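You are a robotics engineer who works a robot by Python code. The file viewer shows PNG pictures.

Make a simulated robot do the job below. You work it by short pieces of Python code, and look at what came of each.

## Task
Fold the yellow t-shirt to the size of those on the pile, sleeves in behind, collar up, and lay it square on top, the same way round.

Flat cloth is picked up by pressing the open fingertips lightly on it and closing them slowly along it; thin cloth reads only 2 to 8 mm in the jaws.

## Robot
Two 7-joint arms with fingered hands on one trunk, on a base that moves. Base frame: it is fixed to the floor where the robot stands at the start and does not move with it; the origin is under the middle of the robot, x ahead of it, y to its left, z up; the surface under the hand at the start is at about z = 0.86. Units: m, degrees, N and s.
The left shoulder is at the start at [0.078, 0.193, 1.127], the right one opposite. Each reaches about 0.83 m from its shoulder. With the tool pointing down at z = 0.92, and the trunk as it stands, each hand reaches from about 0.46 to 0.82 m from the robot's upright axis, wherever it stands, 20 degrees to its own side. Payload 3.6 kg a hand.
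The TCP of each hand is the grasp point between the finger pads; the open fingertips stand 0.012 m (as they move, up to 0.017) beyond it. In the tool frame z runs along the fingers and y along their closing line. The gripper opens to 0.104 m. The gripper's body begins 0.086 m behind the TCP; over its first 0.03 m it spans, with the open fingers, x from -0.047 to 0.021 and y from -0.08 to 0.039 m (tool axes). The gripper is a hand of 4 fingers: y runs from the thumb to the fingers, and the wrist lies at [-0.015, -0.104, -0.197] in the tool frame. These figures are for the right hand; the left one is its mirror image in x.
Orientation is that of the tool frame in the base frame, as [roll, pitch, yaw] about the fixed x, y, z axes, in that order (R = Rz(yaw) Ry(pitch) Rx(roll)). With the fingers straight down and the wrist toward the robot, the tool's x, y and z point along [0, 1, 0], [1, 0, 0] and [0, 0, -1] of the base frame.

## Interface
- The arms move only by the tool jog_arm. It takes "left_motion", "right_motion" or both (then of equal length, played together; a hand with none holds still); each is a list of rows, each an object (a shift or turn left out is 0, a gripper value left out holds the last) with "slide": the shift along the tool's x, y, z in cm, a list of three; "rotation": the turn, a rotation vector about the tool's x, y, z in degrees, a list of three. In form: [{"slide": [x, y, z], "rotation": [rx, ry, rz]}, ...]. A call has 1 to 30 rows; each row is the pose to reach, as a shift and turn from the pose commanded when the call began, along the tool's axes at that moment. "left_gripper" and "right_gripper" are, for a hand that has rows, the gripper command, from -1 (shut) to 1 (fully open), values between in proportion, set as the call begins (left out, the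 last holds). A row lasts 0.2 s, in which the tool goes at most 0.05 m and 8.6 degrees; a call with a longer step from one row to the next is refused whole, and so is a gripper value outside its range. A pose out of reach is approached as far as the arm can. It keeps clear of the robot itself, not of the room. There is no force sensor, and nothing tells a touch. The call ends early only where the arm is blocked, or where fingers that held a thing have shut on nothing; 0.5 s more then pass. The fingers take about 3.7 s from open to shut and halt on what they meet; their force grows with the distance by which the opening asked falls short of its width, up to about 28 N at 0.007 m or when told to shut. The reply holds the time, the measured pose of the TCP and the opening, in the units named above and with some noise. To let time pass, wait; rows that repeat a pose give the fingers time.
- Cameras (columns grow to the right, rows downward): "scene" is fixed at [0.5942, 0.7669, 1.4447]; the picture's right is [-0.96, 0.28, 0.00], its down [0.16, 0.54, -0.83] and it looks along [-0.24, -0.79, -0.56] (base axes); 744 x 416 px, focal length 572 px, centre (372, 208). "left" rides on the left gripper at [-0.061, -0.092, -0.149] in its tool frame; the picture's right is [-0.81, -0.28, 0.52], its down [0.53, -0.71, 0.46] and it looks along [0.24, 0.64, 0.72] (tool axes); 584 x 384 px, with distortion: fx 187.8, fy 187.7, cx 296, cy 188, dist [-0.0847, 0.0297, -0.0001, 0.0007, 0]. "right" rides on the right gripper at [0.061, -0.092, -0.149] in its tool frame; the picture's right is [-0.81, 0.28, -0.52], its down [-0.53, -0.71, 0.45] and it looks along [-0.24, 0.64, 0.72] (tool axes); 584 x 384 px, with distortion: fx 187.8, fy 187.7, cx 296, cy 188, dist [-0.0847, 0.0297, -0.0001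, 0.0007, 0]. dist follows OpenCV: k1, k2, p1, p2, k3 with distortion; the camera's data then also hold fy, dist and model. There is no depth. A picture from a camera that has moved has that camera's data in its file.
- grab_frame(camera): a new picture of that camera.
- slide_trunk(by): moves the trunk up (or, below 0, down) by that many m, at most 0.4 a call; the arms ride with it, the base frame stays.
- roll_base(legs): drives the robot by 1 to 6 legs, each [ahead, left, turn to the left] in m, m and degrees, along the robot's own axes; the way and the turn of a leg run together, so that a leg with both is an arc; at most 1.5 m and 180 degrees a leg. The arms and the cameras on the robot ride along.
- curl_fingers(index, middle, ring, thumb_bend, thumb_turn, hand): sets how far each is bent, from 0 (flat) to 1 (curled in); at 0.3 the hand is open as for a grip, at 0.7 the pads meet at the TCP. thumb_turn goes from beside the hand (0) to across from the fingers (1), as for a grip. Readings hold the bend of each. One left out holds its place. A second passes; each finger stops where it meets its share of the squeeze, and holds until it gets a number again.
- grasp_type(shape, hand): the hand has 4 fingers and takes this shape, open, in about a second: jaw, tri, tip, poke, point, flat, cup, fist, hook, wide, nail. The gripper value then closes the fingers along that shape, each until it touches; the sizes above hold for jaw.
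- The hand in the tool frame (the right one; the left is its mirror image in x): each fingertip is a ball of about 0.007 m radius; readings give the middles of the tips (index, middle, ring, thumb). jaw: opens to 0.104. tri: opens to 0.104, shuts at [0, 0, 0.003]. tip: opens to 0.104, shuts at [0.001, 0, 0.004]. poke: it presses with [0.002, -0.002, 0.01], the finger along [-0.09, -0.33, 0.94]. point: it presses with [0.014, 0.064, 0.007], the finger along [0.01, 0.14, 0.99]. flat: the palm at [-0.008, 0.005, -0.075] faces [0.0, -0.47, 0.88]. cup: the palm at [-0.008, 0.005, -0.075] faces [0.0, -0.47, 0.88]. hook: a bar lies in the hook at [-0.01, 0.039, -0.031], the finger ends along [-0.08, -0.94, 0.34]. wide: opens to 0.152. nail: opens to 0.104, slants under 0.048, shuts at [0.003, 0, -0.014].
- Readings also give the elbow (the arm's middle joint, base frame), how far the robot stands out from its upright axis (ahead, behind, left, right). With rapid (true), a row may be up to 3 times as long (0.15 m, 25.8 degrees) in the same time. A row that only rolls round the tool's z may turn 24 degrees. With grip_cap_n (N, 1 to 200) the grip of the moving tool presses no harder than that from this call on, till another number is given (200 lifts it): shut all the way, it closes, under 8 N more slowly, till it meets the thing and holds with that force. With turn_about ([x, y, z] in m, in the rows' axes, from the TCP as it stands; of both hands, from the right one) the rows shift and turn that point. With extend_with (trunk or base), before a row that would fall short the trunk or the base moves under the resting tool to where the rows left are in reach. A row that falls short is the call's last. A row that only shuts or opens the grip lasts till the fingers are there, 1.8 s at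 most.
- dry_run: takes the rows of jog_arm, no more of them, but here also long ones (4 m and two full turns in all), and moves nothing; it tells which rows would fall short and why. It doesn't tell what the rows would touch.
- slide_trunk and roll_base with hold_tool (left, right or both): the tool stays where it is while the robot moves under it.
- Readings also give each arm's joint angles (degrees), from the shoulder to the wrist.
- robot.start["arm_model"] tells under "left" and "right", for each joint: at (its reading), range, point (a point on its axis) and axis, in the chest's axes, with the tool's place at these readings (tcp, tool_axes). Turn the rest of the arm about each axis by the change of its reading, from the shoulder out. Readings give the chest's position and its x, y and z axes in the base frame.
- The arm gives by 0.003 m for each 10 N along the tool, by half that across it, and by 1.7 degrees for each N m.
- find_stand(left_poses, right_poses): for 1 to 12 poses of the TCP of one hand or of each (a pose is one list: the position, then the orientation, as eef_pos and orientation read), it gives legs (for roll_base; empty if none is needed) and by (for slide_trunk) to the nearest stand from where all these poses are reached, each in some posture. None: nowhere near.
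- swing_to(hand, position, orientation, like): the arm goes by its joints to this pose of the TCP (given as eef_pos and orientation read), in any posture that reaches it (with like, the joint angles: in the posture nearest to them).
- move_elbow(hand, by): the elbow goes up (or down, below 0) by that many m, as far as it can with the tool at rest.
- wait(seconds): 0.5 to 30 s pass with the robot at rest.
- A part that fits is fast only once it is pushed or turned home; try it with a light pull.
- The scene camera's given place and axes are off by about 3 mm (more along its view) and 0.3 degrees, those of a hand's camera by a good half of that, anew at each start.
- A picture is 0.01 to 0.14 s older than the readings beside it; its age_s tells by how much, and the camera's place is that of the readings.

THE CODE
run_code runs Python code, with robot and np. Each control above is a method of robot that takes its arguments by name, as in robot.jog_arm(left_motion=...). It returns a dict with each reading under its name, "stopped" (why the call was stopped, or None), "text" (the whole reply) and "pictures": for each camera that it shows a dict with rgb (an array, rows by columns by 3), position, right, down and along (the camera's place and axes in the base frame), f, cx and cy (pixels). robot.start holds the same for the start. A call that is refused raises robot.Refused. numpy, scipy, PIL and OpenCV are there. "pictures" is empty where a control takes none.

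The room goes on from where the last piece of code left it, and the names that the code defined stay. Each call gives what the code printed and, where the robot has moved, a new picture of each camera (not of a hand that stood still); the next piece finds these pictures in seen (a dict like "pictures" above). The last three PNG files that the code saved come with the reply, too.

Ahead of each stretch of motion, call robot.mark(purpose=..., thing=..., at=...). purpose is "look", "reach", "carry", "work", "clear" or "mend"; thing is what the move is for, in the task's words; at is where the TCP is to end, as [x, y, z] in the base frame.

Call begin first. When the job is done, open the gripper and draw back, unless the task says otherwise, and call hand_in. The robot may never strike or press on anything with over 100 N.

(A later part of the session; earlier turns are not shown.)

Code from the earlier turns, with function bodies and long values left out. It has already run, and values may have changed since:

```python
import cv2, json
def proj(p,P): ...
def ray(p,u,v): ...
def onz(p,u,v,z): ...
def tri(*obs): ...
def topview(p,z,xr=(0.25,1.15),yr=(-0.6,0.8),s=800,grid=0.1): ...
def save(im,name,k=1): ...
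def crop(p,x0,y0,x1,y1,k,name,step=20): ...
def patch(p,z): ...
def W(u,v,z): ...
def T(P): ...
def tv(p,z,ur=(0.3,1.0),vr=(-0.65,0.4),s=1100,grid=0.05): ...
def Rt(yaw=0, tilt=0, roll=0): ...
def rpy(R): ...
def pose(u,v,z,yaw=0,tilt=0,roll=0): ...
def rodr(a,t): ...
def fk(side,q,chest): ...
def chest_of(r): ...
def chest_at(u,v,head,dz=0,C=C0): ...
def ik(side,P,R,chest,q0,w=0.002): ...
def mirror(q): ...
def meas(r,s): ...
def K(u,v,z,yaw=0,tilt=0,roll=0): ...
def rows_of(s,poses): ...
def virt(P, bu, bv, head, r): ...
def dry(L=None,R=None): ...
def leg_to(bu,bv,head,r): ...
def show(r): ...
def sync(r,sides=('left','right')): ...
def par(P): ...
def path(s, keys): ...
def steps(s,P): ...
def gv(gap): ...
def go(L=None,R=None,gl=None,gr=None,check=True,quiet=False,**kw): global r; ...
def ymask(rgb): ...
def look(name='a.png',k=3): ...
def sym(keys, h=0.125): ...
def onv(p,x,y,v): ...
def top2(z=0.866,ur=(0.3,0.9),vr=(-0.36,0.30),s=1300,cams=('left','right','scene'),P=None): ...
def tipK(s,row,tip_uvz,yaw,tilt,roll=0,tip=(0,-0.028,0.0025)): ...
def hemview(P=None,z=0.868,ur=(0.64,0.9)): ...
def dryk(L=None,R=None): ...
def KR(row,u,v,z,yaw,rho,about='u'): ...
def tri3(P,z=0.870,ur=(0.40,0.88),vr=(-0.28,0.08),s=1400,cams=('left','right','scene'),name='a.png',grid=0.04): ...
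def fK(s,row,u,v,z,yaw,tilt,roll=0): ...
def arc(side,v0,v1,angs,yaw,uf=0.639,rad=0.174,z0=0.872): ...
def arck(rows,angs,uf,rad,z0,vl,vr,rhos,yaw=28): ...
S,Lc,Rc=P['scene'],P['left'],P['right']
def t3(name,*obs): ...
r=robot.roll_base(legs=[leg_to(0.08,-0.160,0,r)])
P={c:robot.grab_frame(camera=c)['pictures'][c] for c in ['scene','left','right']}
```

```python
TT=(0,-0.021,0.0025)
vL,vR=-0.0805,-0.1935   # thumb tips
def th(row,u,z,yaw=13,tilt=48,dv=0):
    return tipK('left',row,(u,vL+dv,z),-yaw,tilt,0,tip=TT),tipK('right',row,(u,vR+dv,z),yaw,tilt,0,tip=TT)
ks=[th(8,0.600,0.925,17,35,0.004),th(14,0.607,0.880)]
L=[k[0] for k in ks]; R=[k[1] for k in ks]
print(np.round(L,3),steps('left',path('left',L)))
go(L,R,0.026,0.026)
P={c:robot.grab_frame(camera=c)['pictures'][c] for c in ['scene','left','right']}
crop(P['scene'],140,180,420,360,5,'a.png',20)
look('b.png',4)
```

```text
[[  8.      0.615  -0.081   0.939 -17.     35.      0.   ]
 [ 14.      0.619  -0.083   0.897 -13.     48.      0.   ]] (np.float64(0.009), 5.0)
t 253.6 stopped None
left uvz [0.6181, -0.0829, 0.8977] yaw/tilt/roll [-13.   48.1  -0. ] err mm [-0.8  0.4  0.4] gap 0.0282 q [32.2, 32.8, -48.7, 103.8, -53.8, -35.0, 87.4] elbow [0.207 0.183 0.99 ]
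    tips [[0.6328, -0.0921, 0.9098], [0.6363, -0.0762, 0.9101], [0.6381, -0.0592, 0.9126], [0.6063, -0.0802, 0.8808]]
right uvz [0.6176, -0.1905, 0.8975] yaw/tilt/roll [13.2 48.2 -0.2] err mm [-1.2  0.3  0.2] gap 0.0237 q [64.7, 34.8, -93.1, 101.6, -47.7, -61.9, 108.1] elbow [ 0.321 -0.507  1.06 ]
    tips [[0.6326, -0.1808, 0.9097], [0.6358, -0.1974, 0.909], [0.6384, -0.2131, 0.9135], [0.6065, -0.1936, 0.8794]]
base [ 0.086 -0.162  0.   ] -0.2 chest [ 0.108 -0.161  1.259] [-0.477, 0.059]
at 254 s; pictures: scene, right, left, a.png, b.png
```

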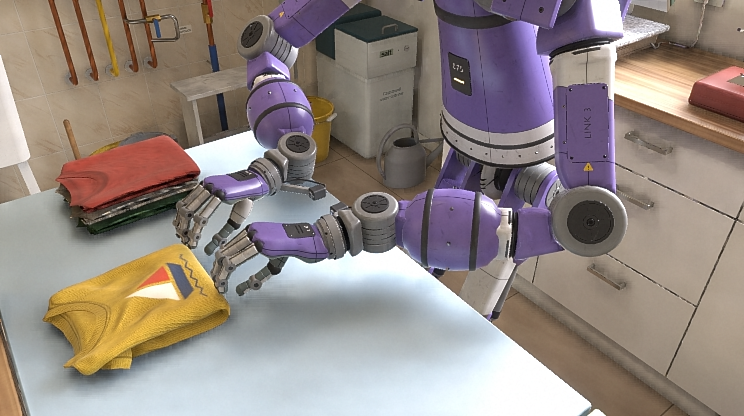

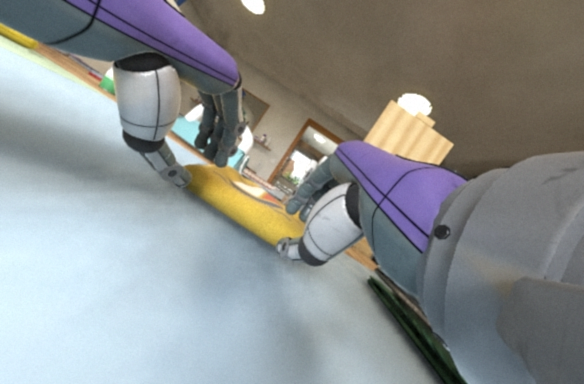

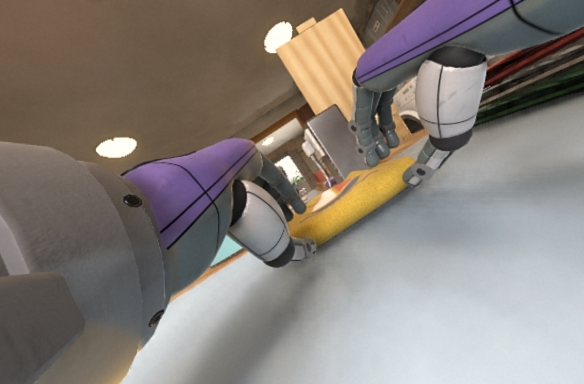

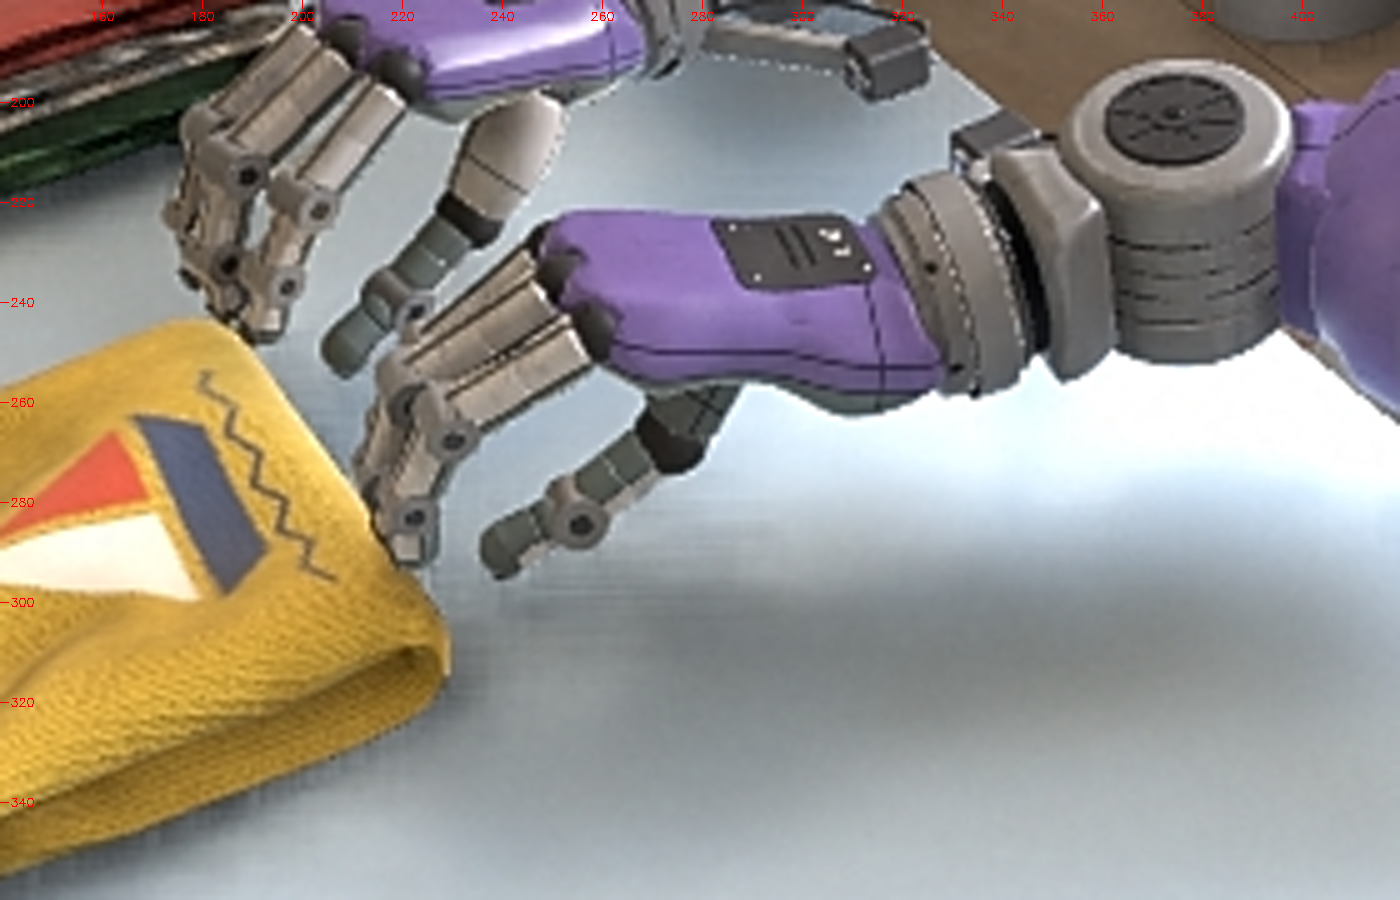

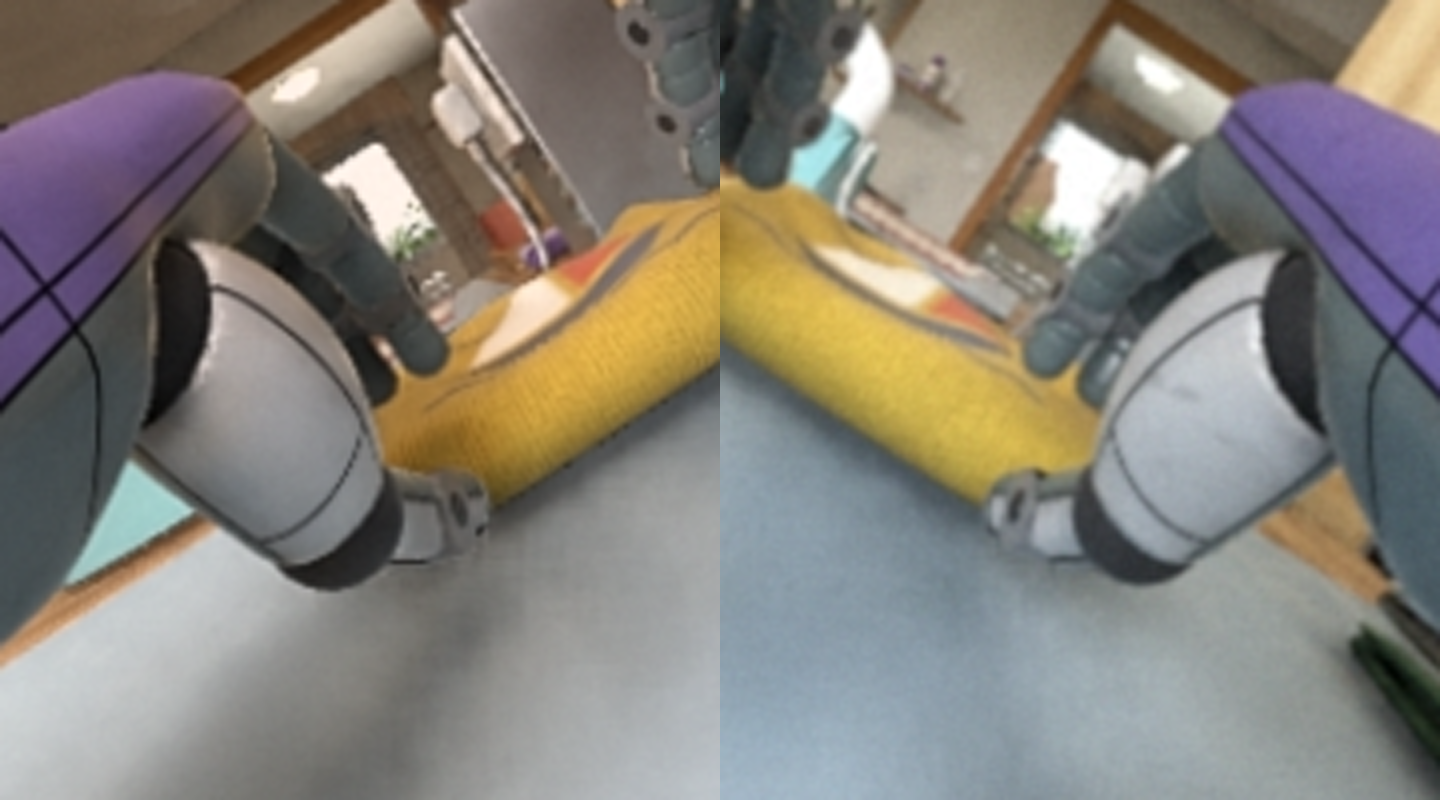

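```python
ks=[th(3,0.617,0.8725),th(6,0.6275,0.8688)]
go([k[0] for k in ks],[k[1] for k in ks])
P={c:robot.grab_frame(camera=c)['pictures'][c] for c in ['scene','left','right']}
crop(P['scene'],140,200,300,350,7,'a.png',20)
look('b.png',4)
```

```text
t 255.2 stopped None
left uvz [0.6386, -0.0831, 0.8867] yaw/tilt/roll [-13.  48.   0.] err mm [-0.8  0.1  0.6] gap 0.0276 q [34.1, 30.2, -47.8, 97.9, -55.9, -31.6, 89.7] elbow [0.218 0.171 0.986]
    tips [[0.6533, -0.0924, 0.8988], [0.6568, -0.0765, 0.8991], [0.6572, -0.0593, 0.9006], [0.6265, -0.0803, 0.8704]]
right uvz [0.6384, -0.1909, 0.8865] yaw/tilt/roll [13.3 48.2 -0.2] err mm [-1.  -0.2  0.4] gap 0.0237 q [65.0, 32.8, -92.1, 95.6, -48.6, -58.6, 110.7] elbow [ 0.326 -0.497  1.058]
    tips [[0.6534, -0.1812, 0.8987], [0.6566, -0.1979, 0.898], [0.6592, -0.2136, 0.9025], [0.6272, -0.1941, 0.8684]]
base [ 0.086 -0.162  0.   ] -0.2 chest [ 0.108 -0.16   1.259] [-0.477, 0.059]
at 256 s; pictures: scene, right, left, a.png, b.png
```

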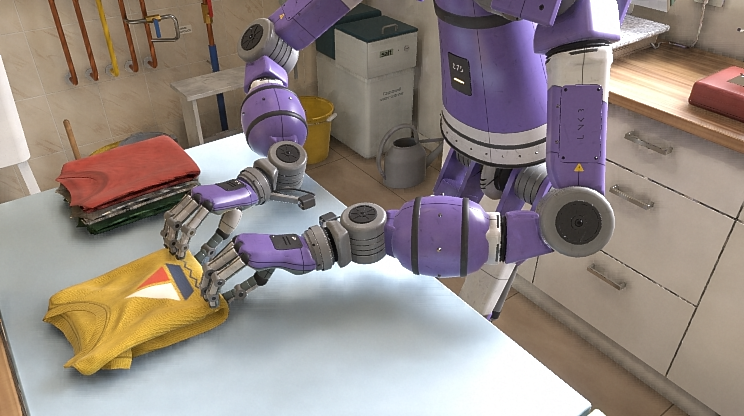

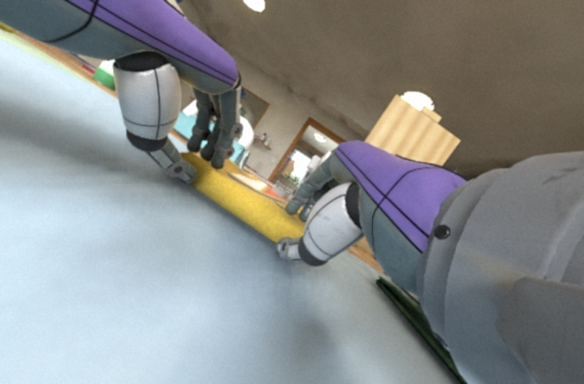

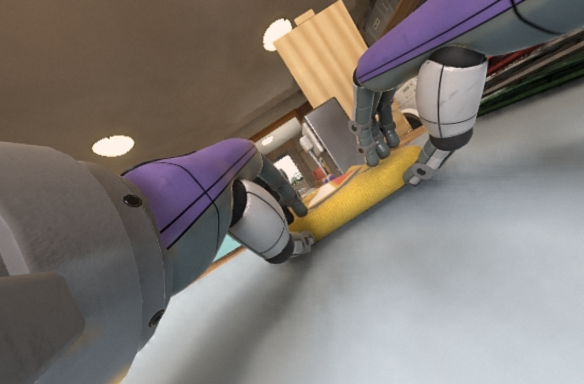

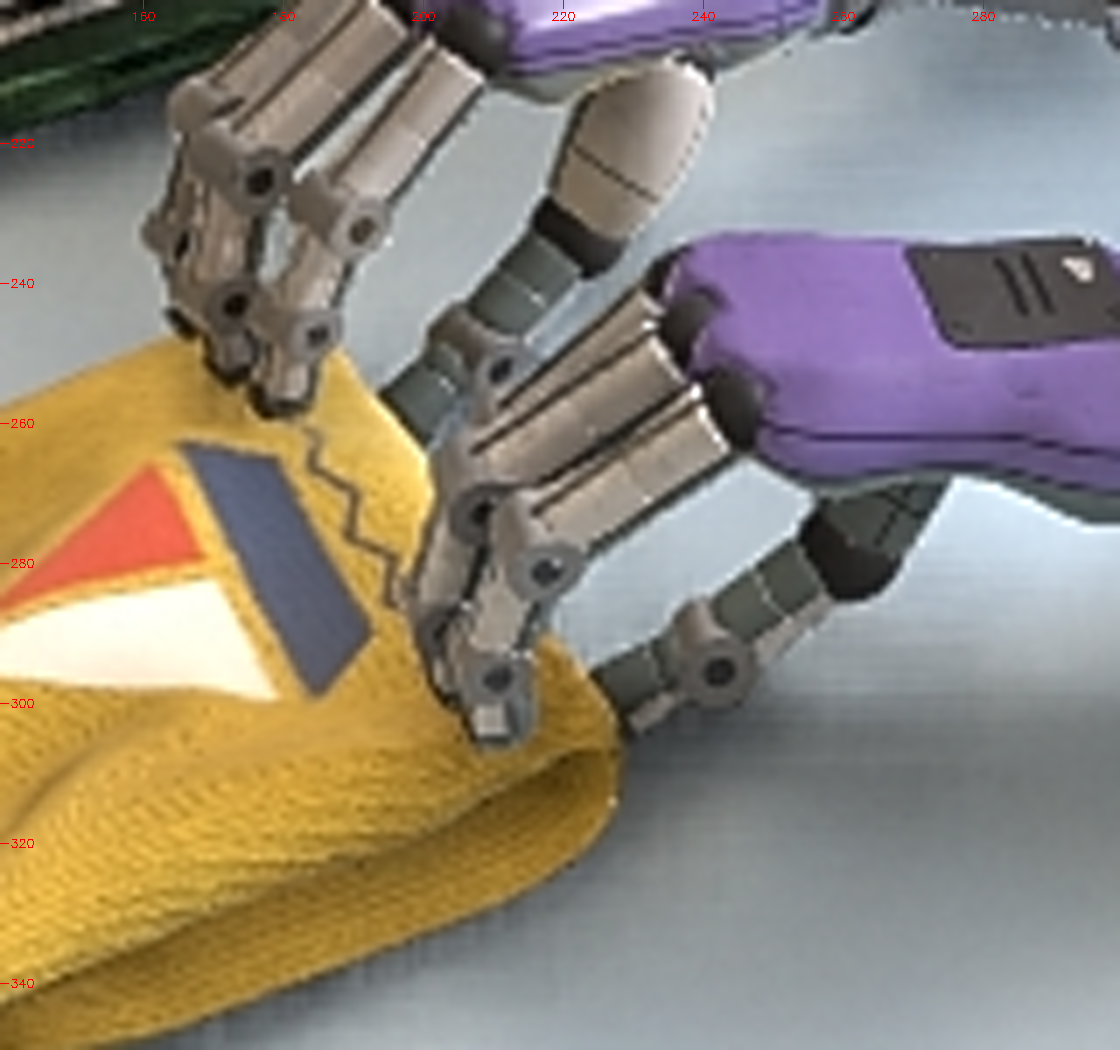

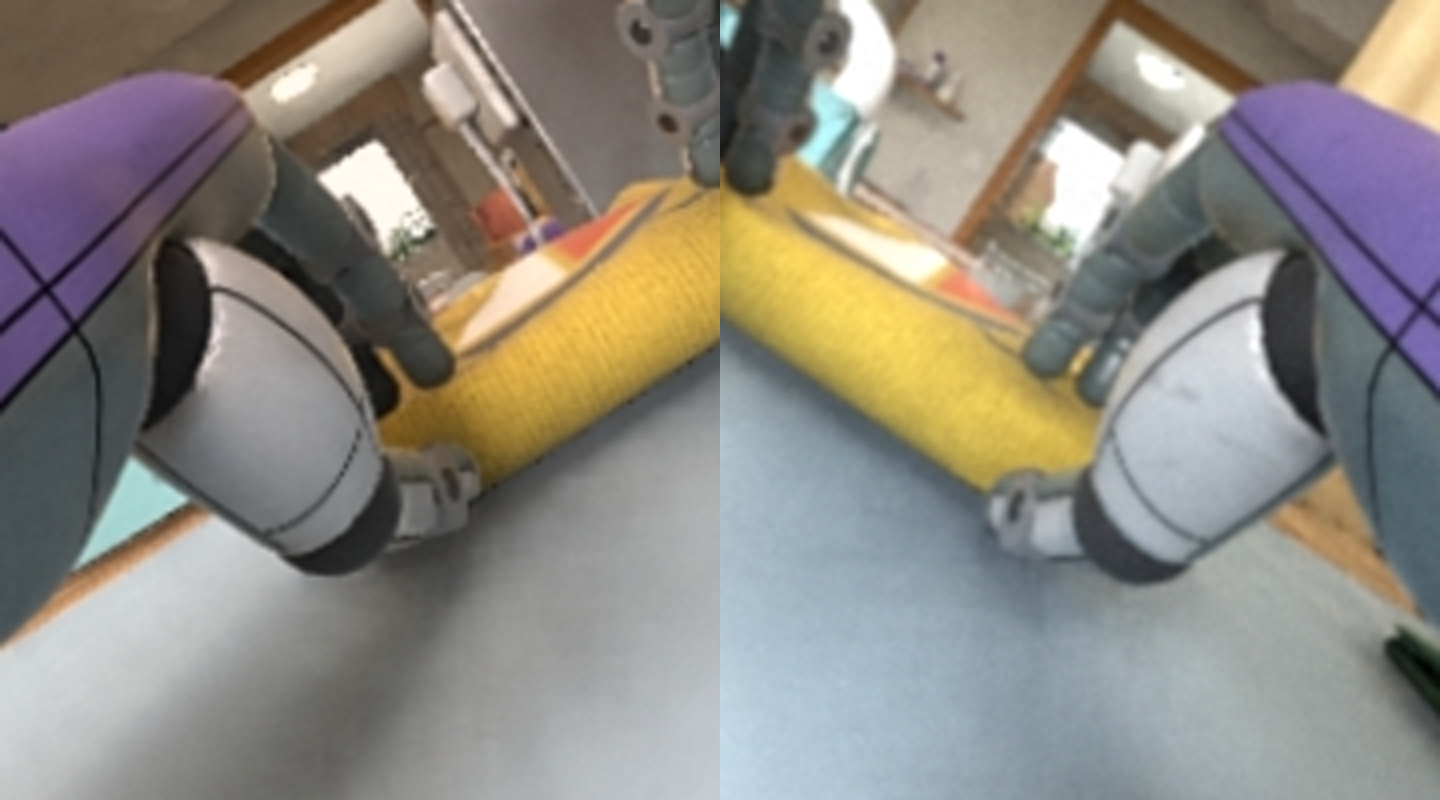

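```python
L=[(2,0.641,-0.0832,0.886,-13,48),(7,0.647,-0.0832,0.8815,-13,48),(9,0.647,-0.0832,0.8815,-13,48)]
R=[(2,0.641,-0.1908,0.886,13,48),(7,0.647,-0.1908,0.8815,13,48),(9,0.647,-0.1908,0.8815,13,48)]
go(L,R,0,0)
look('b.png',4)
p=robot.grab_frame(camera='scene')['pictures']['scene']; crop(p,30,200,300,390,5,'a.png',20)
```

```text
t 259.6 stopped None
left uvz [0.6456, -0.0831, 0.8824] yaw/tilt/roll [-13.  48.   0.] err mm [-1.4  0.1  0.9] gap 0.0042 q [34.7, 29.2, -47.4, 95.7, -57.0, -30.4, 90.7] elbow [0.221 0.166 0.985]
    tips [[0.6551, -0.0875, 0.8884], [0.6566, -0.0745, 0.886], [0.6543, -0.0559, 0.8847], [0.6428, -0.0851, 0.878]]
right uvz [0.6458, -0.1906, 0.8824] yaw/tilt/roll [13.2 48.3 -0.2] err mm [-1.2  0.2  0.9] gap 0.0 q [65.9, 31.9, -92.9, 93.4, -48.7, -57.9, 112.3] elbow [ 0.33  -0.494  1.059]
    tips [[0.652, -0.1818, 0.8834], [0.6535, -0.2022, 0.8824], [0.6517, -0.216, 0.8832], [0.6446, -0.1911, 0.8747]]
base [ 0.086 -0.162  0.   ] -0.2 chest [ 0.108 -0.16   1.259] [-0.477, 0.059]
at 260 s; pictures: scene, right, left, b.png, a.png
```

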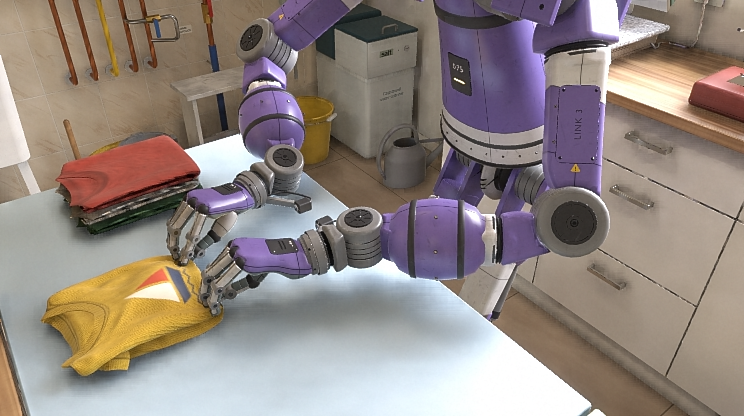

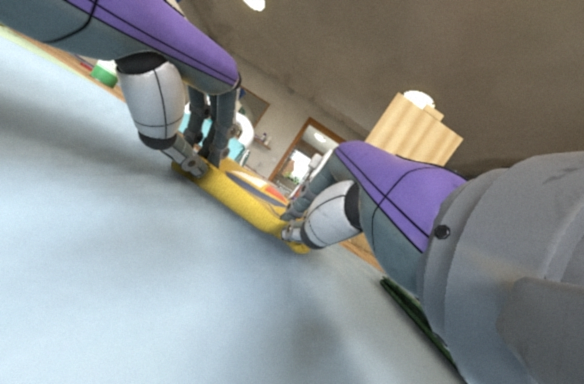

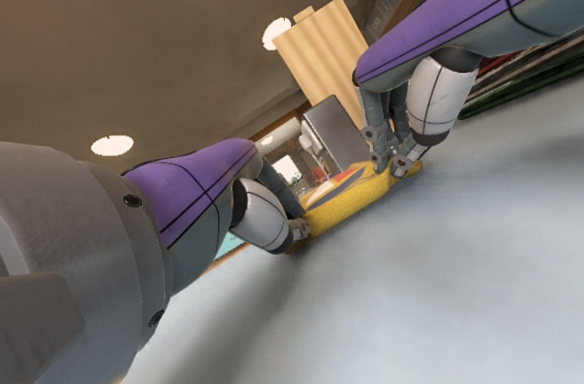

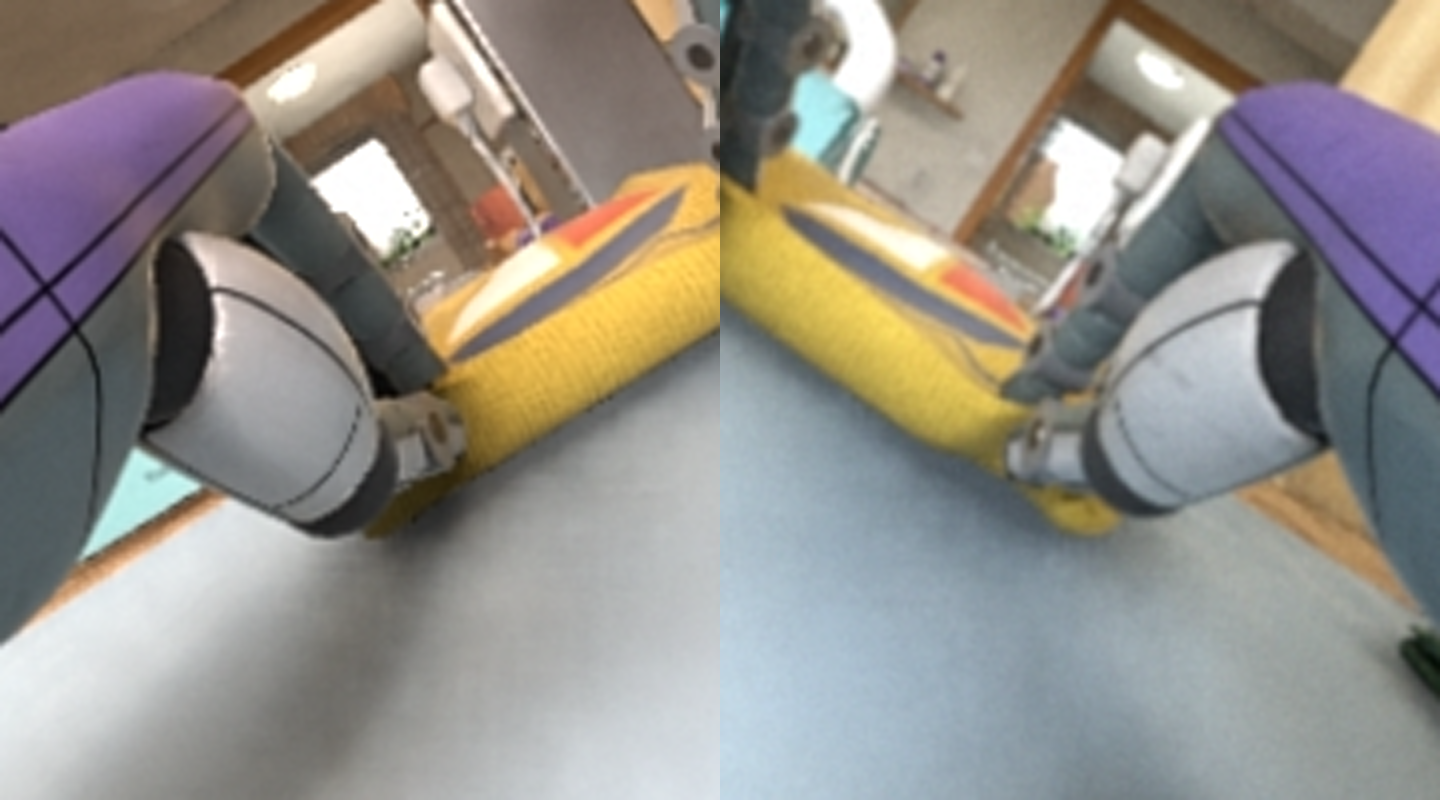

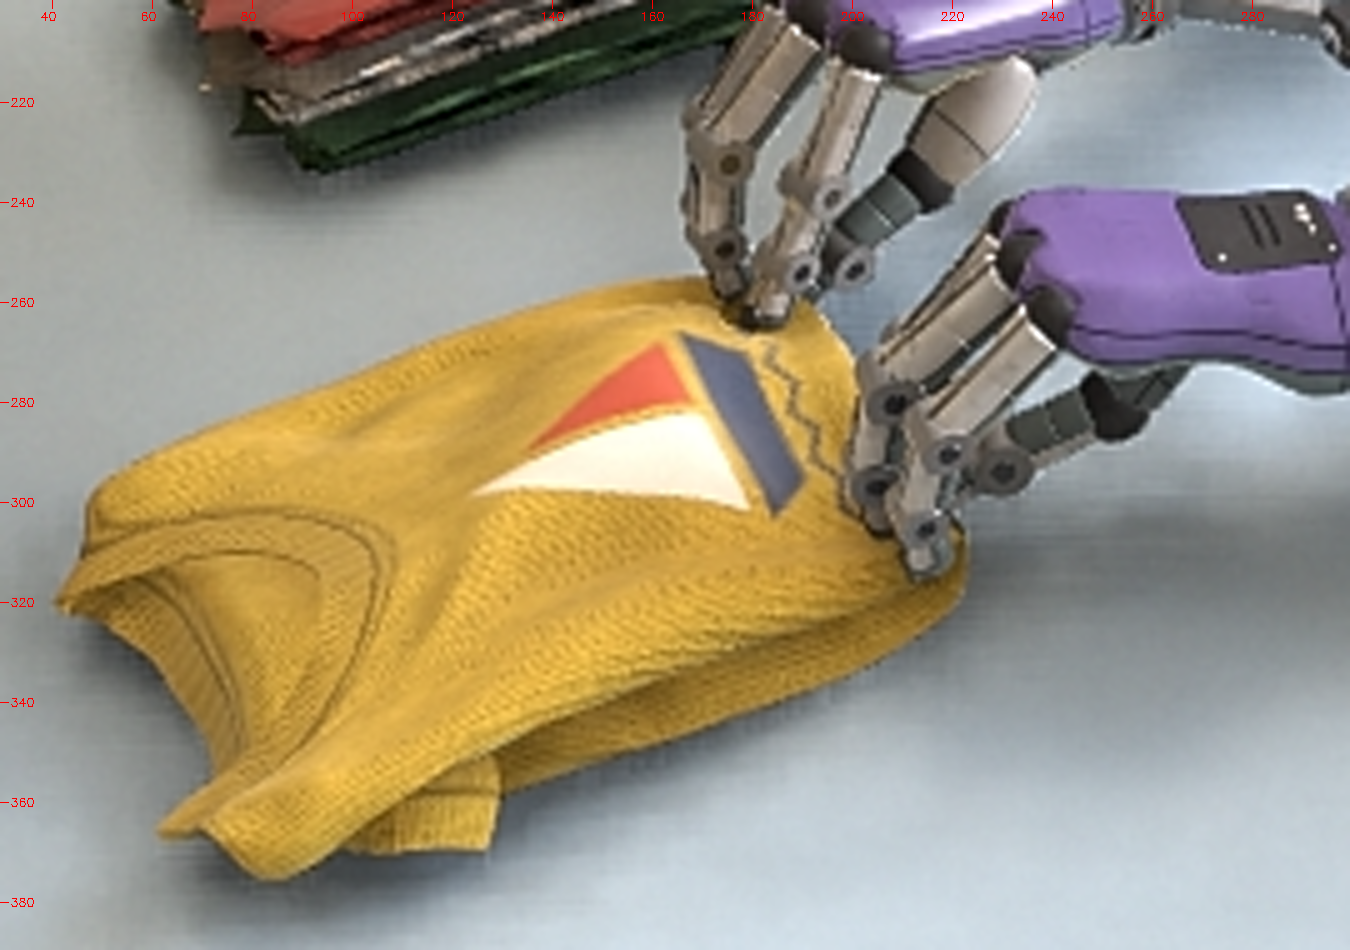

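```python
robot.mark(purpose="carry",thing="folded yellow t-shirt (onto the pile)",at=[float(x) for x in W(0.553,-0.51,0.935)])
go([(7,0.655,-0.0828,0.945,-13,48)],[(7,0.655,-0.1912,0.945,13,48)])
look('b.png',4)
p=robot.grab_frame(camera='scene')['pictures']['scene']; crop(p,30,170,300,390,5,'a.png',20)
```

```text
t 261.5 stopped None
left uvz [0.6539, -0.0824, 0.9458] yaw/tilt/roll [-13.  48.   0.] err mm [-1.1  0.4  0.8] gap 0.0033 q [41.6, 34.4, -50.6, 105.6, -39.4, -37.8, 78.9] elbow [0.247 0.191 1.009]
    tips [[0.6618, -0.0929, 0.951], [0.6648, -0.0749, 0.9504], [0.6621, -0.0555, 0.9474], [0.6519, -0.0855, 0.9416]]
right uvz [0.6542, -0.1907, 0.9458] yaw/tilt/roll [13.2 48.2 -0.2] err mm [-0.8  0.5  0.8] gap 0.0 q [71.5, 35.5, -90.7, 103.3, -38.6, -59.3, 103.3] elbow [ 0.341 -0.51   1.085]
    tips [[0.6603, -0.1819, 0.9468], [0.6619, -0.2023, 0.9457], [0.66, -0.2161, 0.9466], [0.6529, -0.1912, 0.9381]]
base [ 0.086 -0.162  0.   ] -0.2 chest [ 0.109 -0.16   1.258] [-0.477, 0.059]
at 262 s; pictures: scene, right, left, b.png, a.png
```

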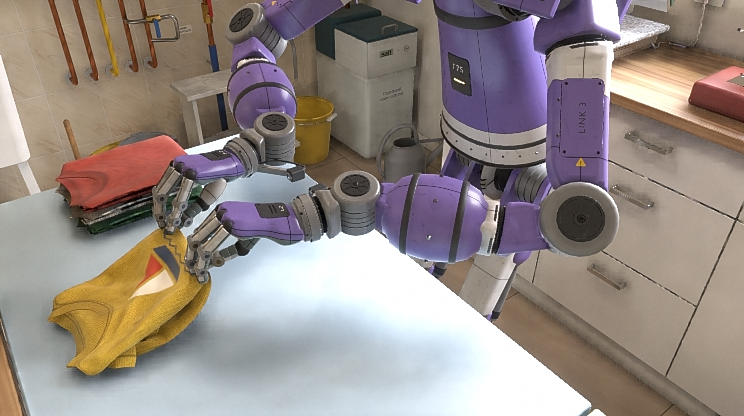

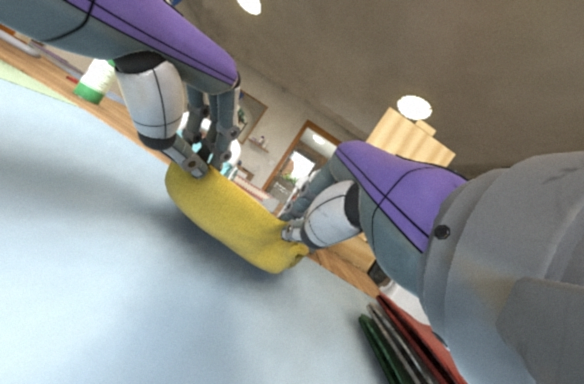

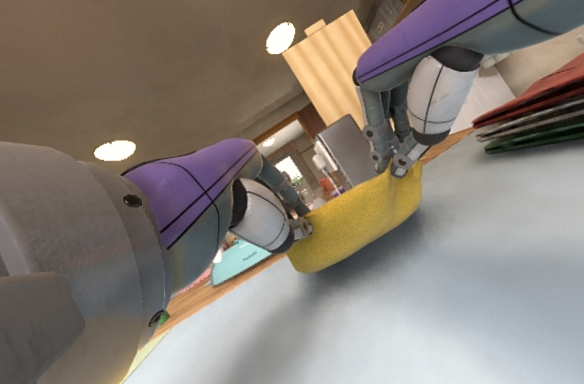

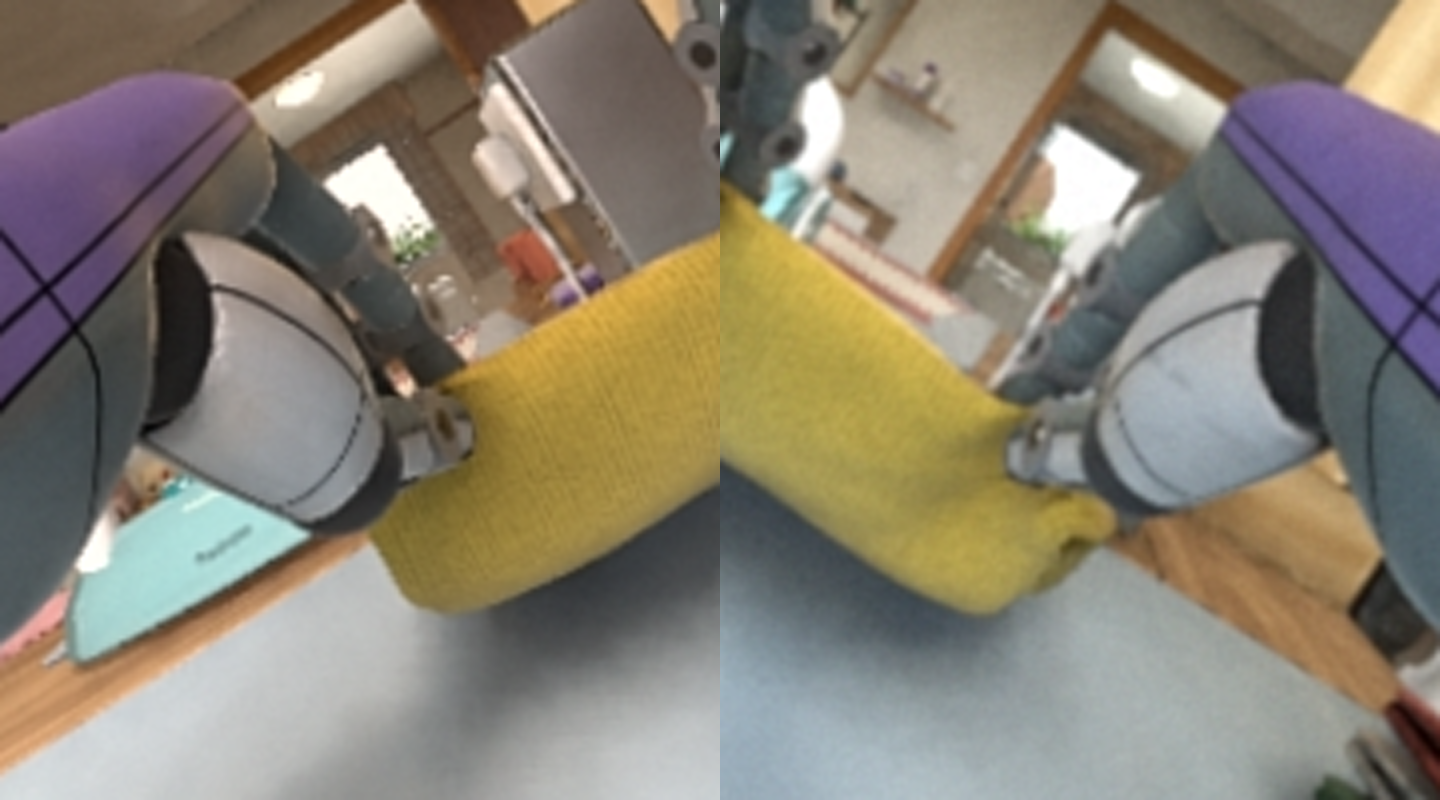

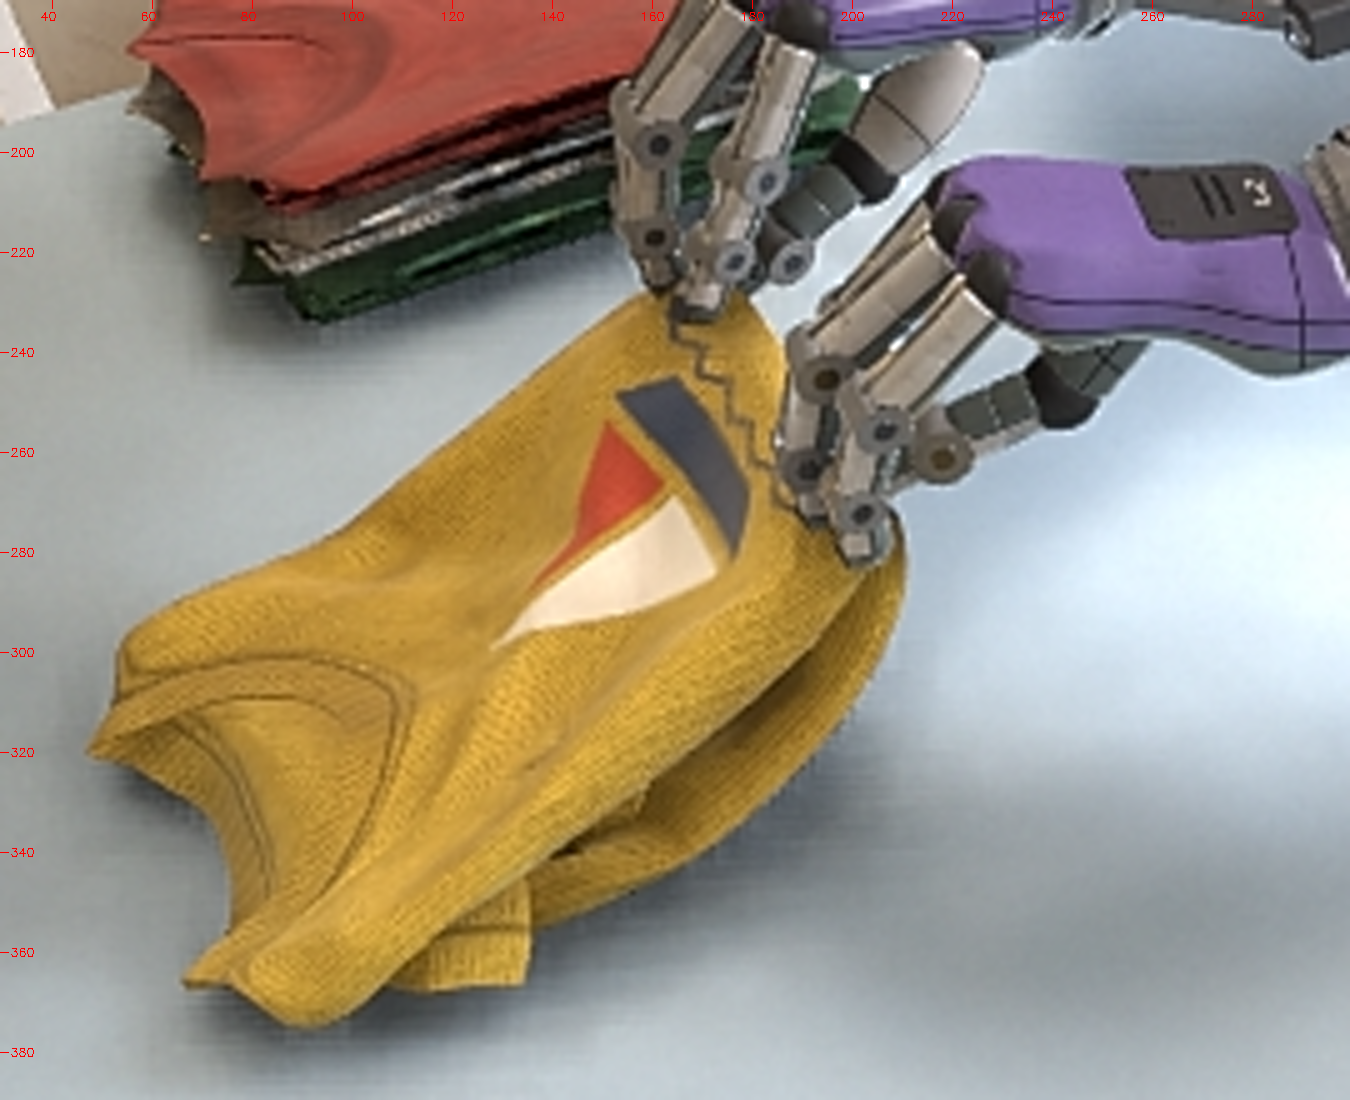

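```python
go([(6,0.683,-0.0826,1.01,-13,48),(12,0.722,-0.0826,1.075,-13,48),(18,0.742,-0.0826,1.145,-13,48)],[(6,0.683,-0.1914,1.01,13,48),(12,0.722,-0.1914,1.075,13,48),(18,0.742,-0.1914,1.145,13,48)])
P={c:robot.grab_frame(camera=c)['pictures'][c] for c in ['scene','left','right']}
crop(P['scene'],10,80,250,340,5,'a.png',20)
save(np.hstack([cv2.resize(np.ascontiguousarray(P['left']['rgb'][120:384,240:520]),None,fx=3,fy=3,interpolation=cv2.INTER_CUBIC),cv2.resize(np.ascontiguousarray(P['right']['rgb'][120:384,70:350]),None,fx=3,fy=3,interpolation=cv2.INTER_CUBIC)]),'b.png')
```

```text
t 265.6 stopped None
left uvz [0.7412, -0.0831, 1.1456] yaw/tilt/roll [-12.9  48.   -0.1] err mm [-0.8 -0.5  0.6] gap 0.0033 q [75.1, 35.5, -53.9, 104.7, 1.3, -49.0, 58.7] elbow [0.358 0.194 1.115]
    tips [[0.7491, -0.0936, 1.1508], [0.7521, -0.0755, 1.1502], [0.7494, -0.0561, 1.1471], [0.7392, -0.0862, 1.1414]]
right uvz [0.741, -0.1917, 1.1451] yaw/tilt/roll [13.2 48.2 -0.2] err mm [-1.  -0.3  0.1] gap 0.0 q [96.8, 35.2, -83.4, 102.7, -3.0, -54.0, 84.5] elbow [ 0.394 -0.509  1.196]
    tips [[0.7472, -0.1829, 1.1461], [0.7487, -0.2033, 1.145], [0.7469, -0.2172, 1.1459], [0.7397, -0.1923, 1.1374]]
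base [ 0.086 -0.162  0.   ] -0.2 chest [ 0.109 -0.16   1.258] [-0.477, 0.059]
at 266 s; pictures: scene, right, left, a.png, b.png
```

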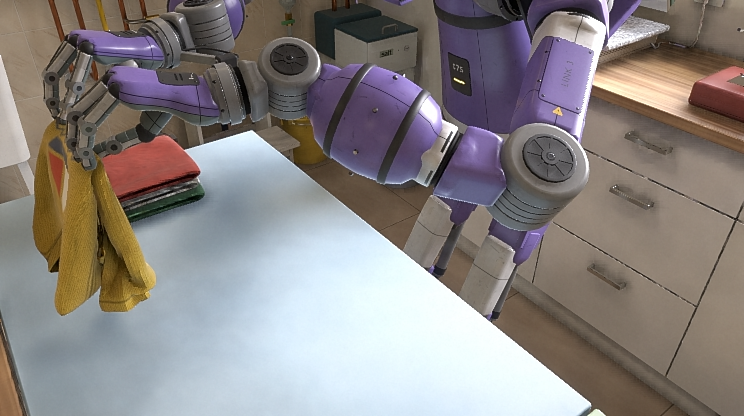

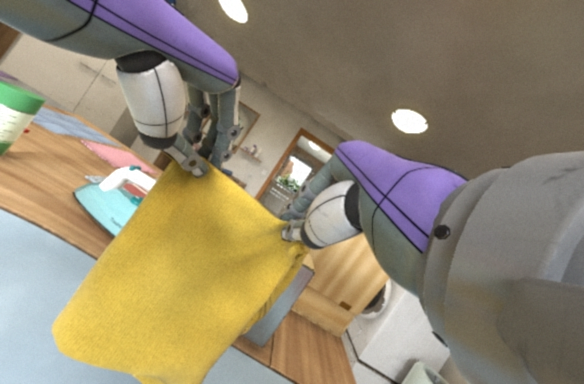

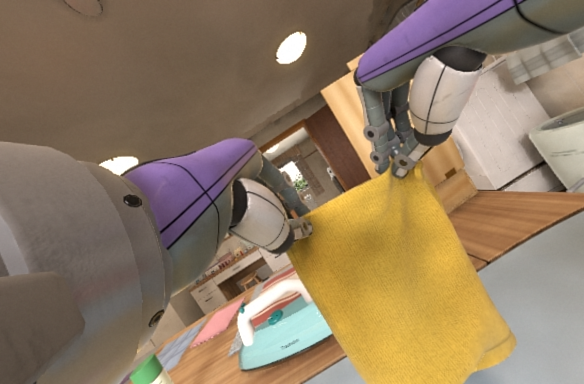

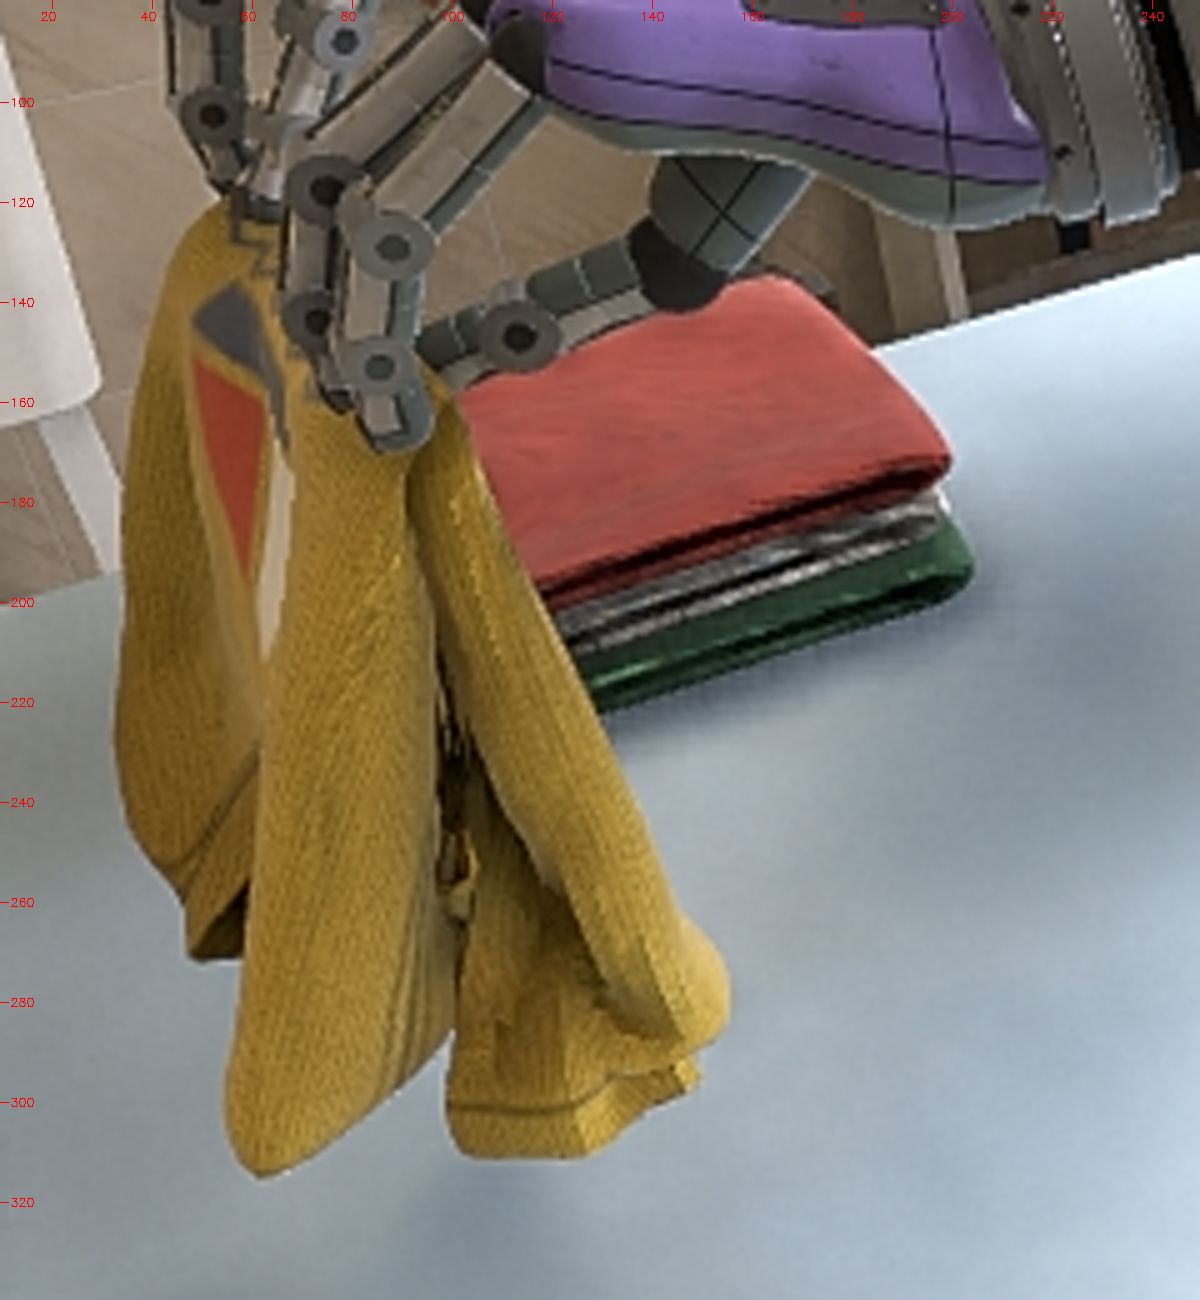

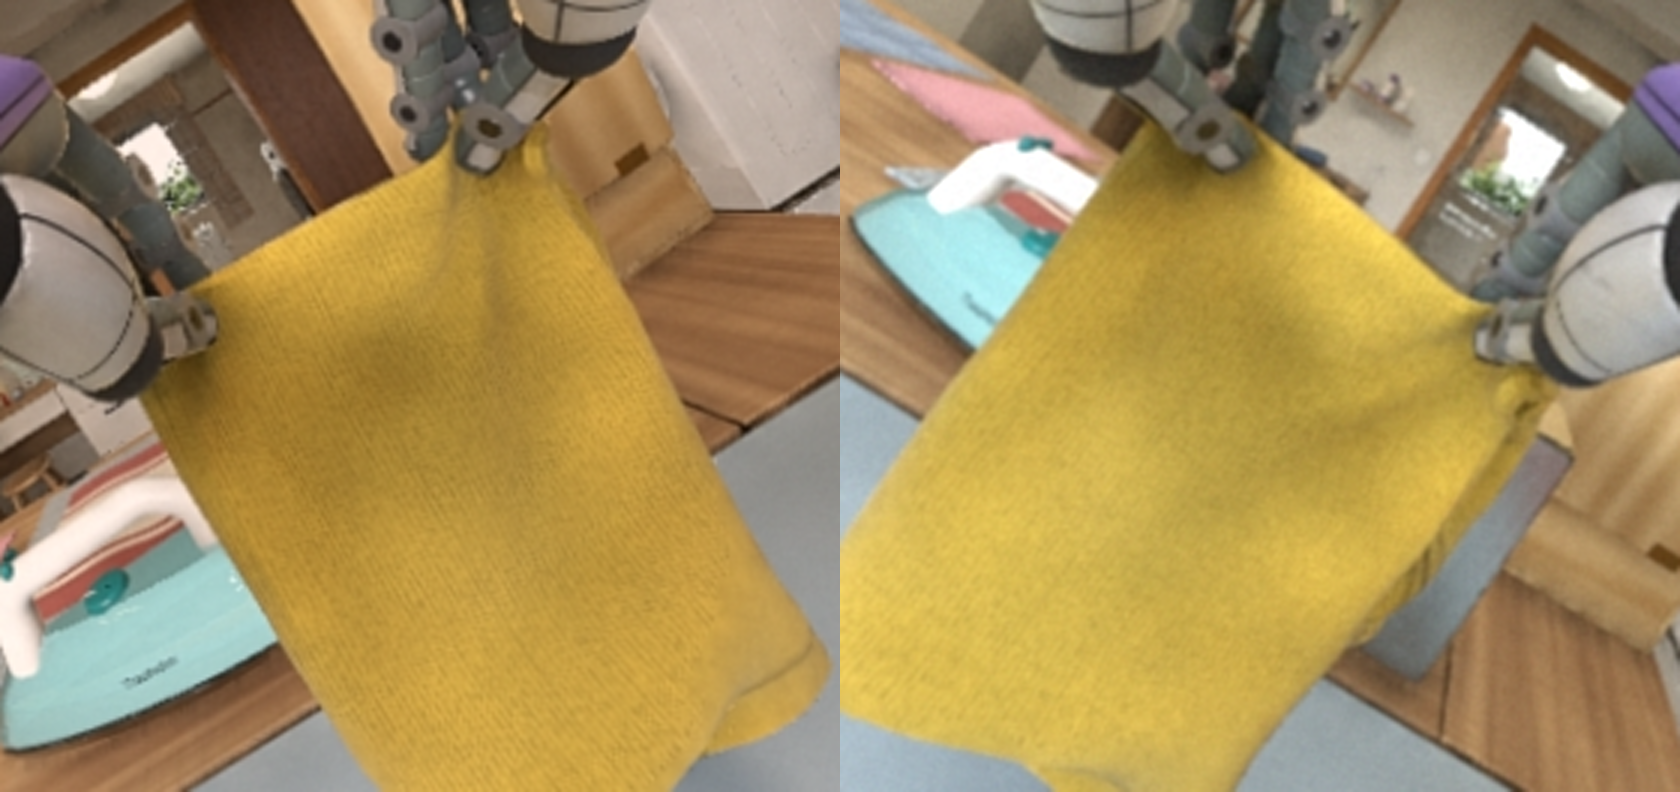

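```python
S,Lc,Rc=P['scene'],P['left'],P['right']
def onv(p,x,y,v):
    o,d=ray(p,x,y); o=T(o); d=T(d); return o+d*(v-o[1])/d[1]
for nm,xy,vs in [('shoulder L',(62,315),(-0.06,-0.075)),('collar tip R',(48,271),(-0.185,)),('hem a',(125,311),(-0.06,-0.09)),('hem b',(100,309),(-0.06,-0.09)),('hem c',(150,296),(-0.06,-0.1)),('hem d',(156,278),(-0.06,-0.1))]:
    print(nm,[np.round(onv(S,*xy,v),3).tolist() for v in vs])
t3('hem R corner',(Lc,516,341),(Rc,195,392))
for sp in [(156,278),(150,296),(145,287)]:
    t3('hem L corner',(Rc,53,331),(S,*sp)); t3('hem L corner2',(Rc,60,350),(S,*sp))
print('R corner by u',[np.round(T(onz(Lc,516,341,z)),3).tolist() for z in (0.93,0.95,0.97)])
print('hem mid',[np.round(T(onz(Lc,476,370,z)),3).tolist() for z in (0.93,0.95,0.97)])
print('hem mid R cam',[np.round(T(onz(Rc,131,374,z)),3).tolist() for z in (0.93,0.95,0.97)])
print('L corner',[np.round(T(onz(Rc,60,350,z)),3).tolist() for z in (0.93,0.95,0.97)])
```

```text
shoulder L [[0.826, -0.06, 0.978], [0.826, -0.075, 0.966]]
collar tip R [[0.823, -0.185, 0.955]]
hem a [[0.763, -0.06, 0.948], [0.76, -0.09, 0.923]]
hem b [[0.788, -0.06, 0.966], [0.786, -0.09, 0.941]]
hem c [[0.731, -0.06, 0.955], [0.725, -0.1, 0.922]]
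hem d [[0.718, -0.06, 0.978], [0.712, -0.1, 0.946]]
hem R corner [ 0.756 -0.205  0.916] [0.005 0.005]
hem L corner [ 0.714 -0.071  0.967] [0.003 0.003]
hem L corner2 [ 0.713 -0.085  0.957] [0.001 0.001]
hem L corner [ 0.727 -0.063  0.95 ] [0.003 0.003]
hem L corner2 [ 0.726 -0.078  0.939] [0.002 0.002]
hem L corner [ 0.725 -0.069  0.959] [0.007 0.007]
hem L corner2 [ 0.725 -0.083  0.948] [0.006 0.006]
R corner by u [[0.74, -0.198, 0.93], [0.725, -0.19, 0.95], [0.711, -0.183, 0.97]]
hem mid [[0.736, -0.149, 0.93], [0.722, -0.145, 0.95], [0.708, -0.141, 0.97]]
hem mid R cam [[0.738, -0.138, 0.93], [0.723, -0.141, 0.95], [0.709, -0.144, 0.97]]
L corner [[0.73, -0.074, 0.93], [0.716, -0.081, 0.95], [0.703, -0.089, 0.97]]
at 266 s; pictures: none, as the robot has not moved
```

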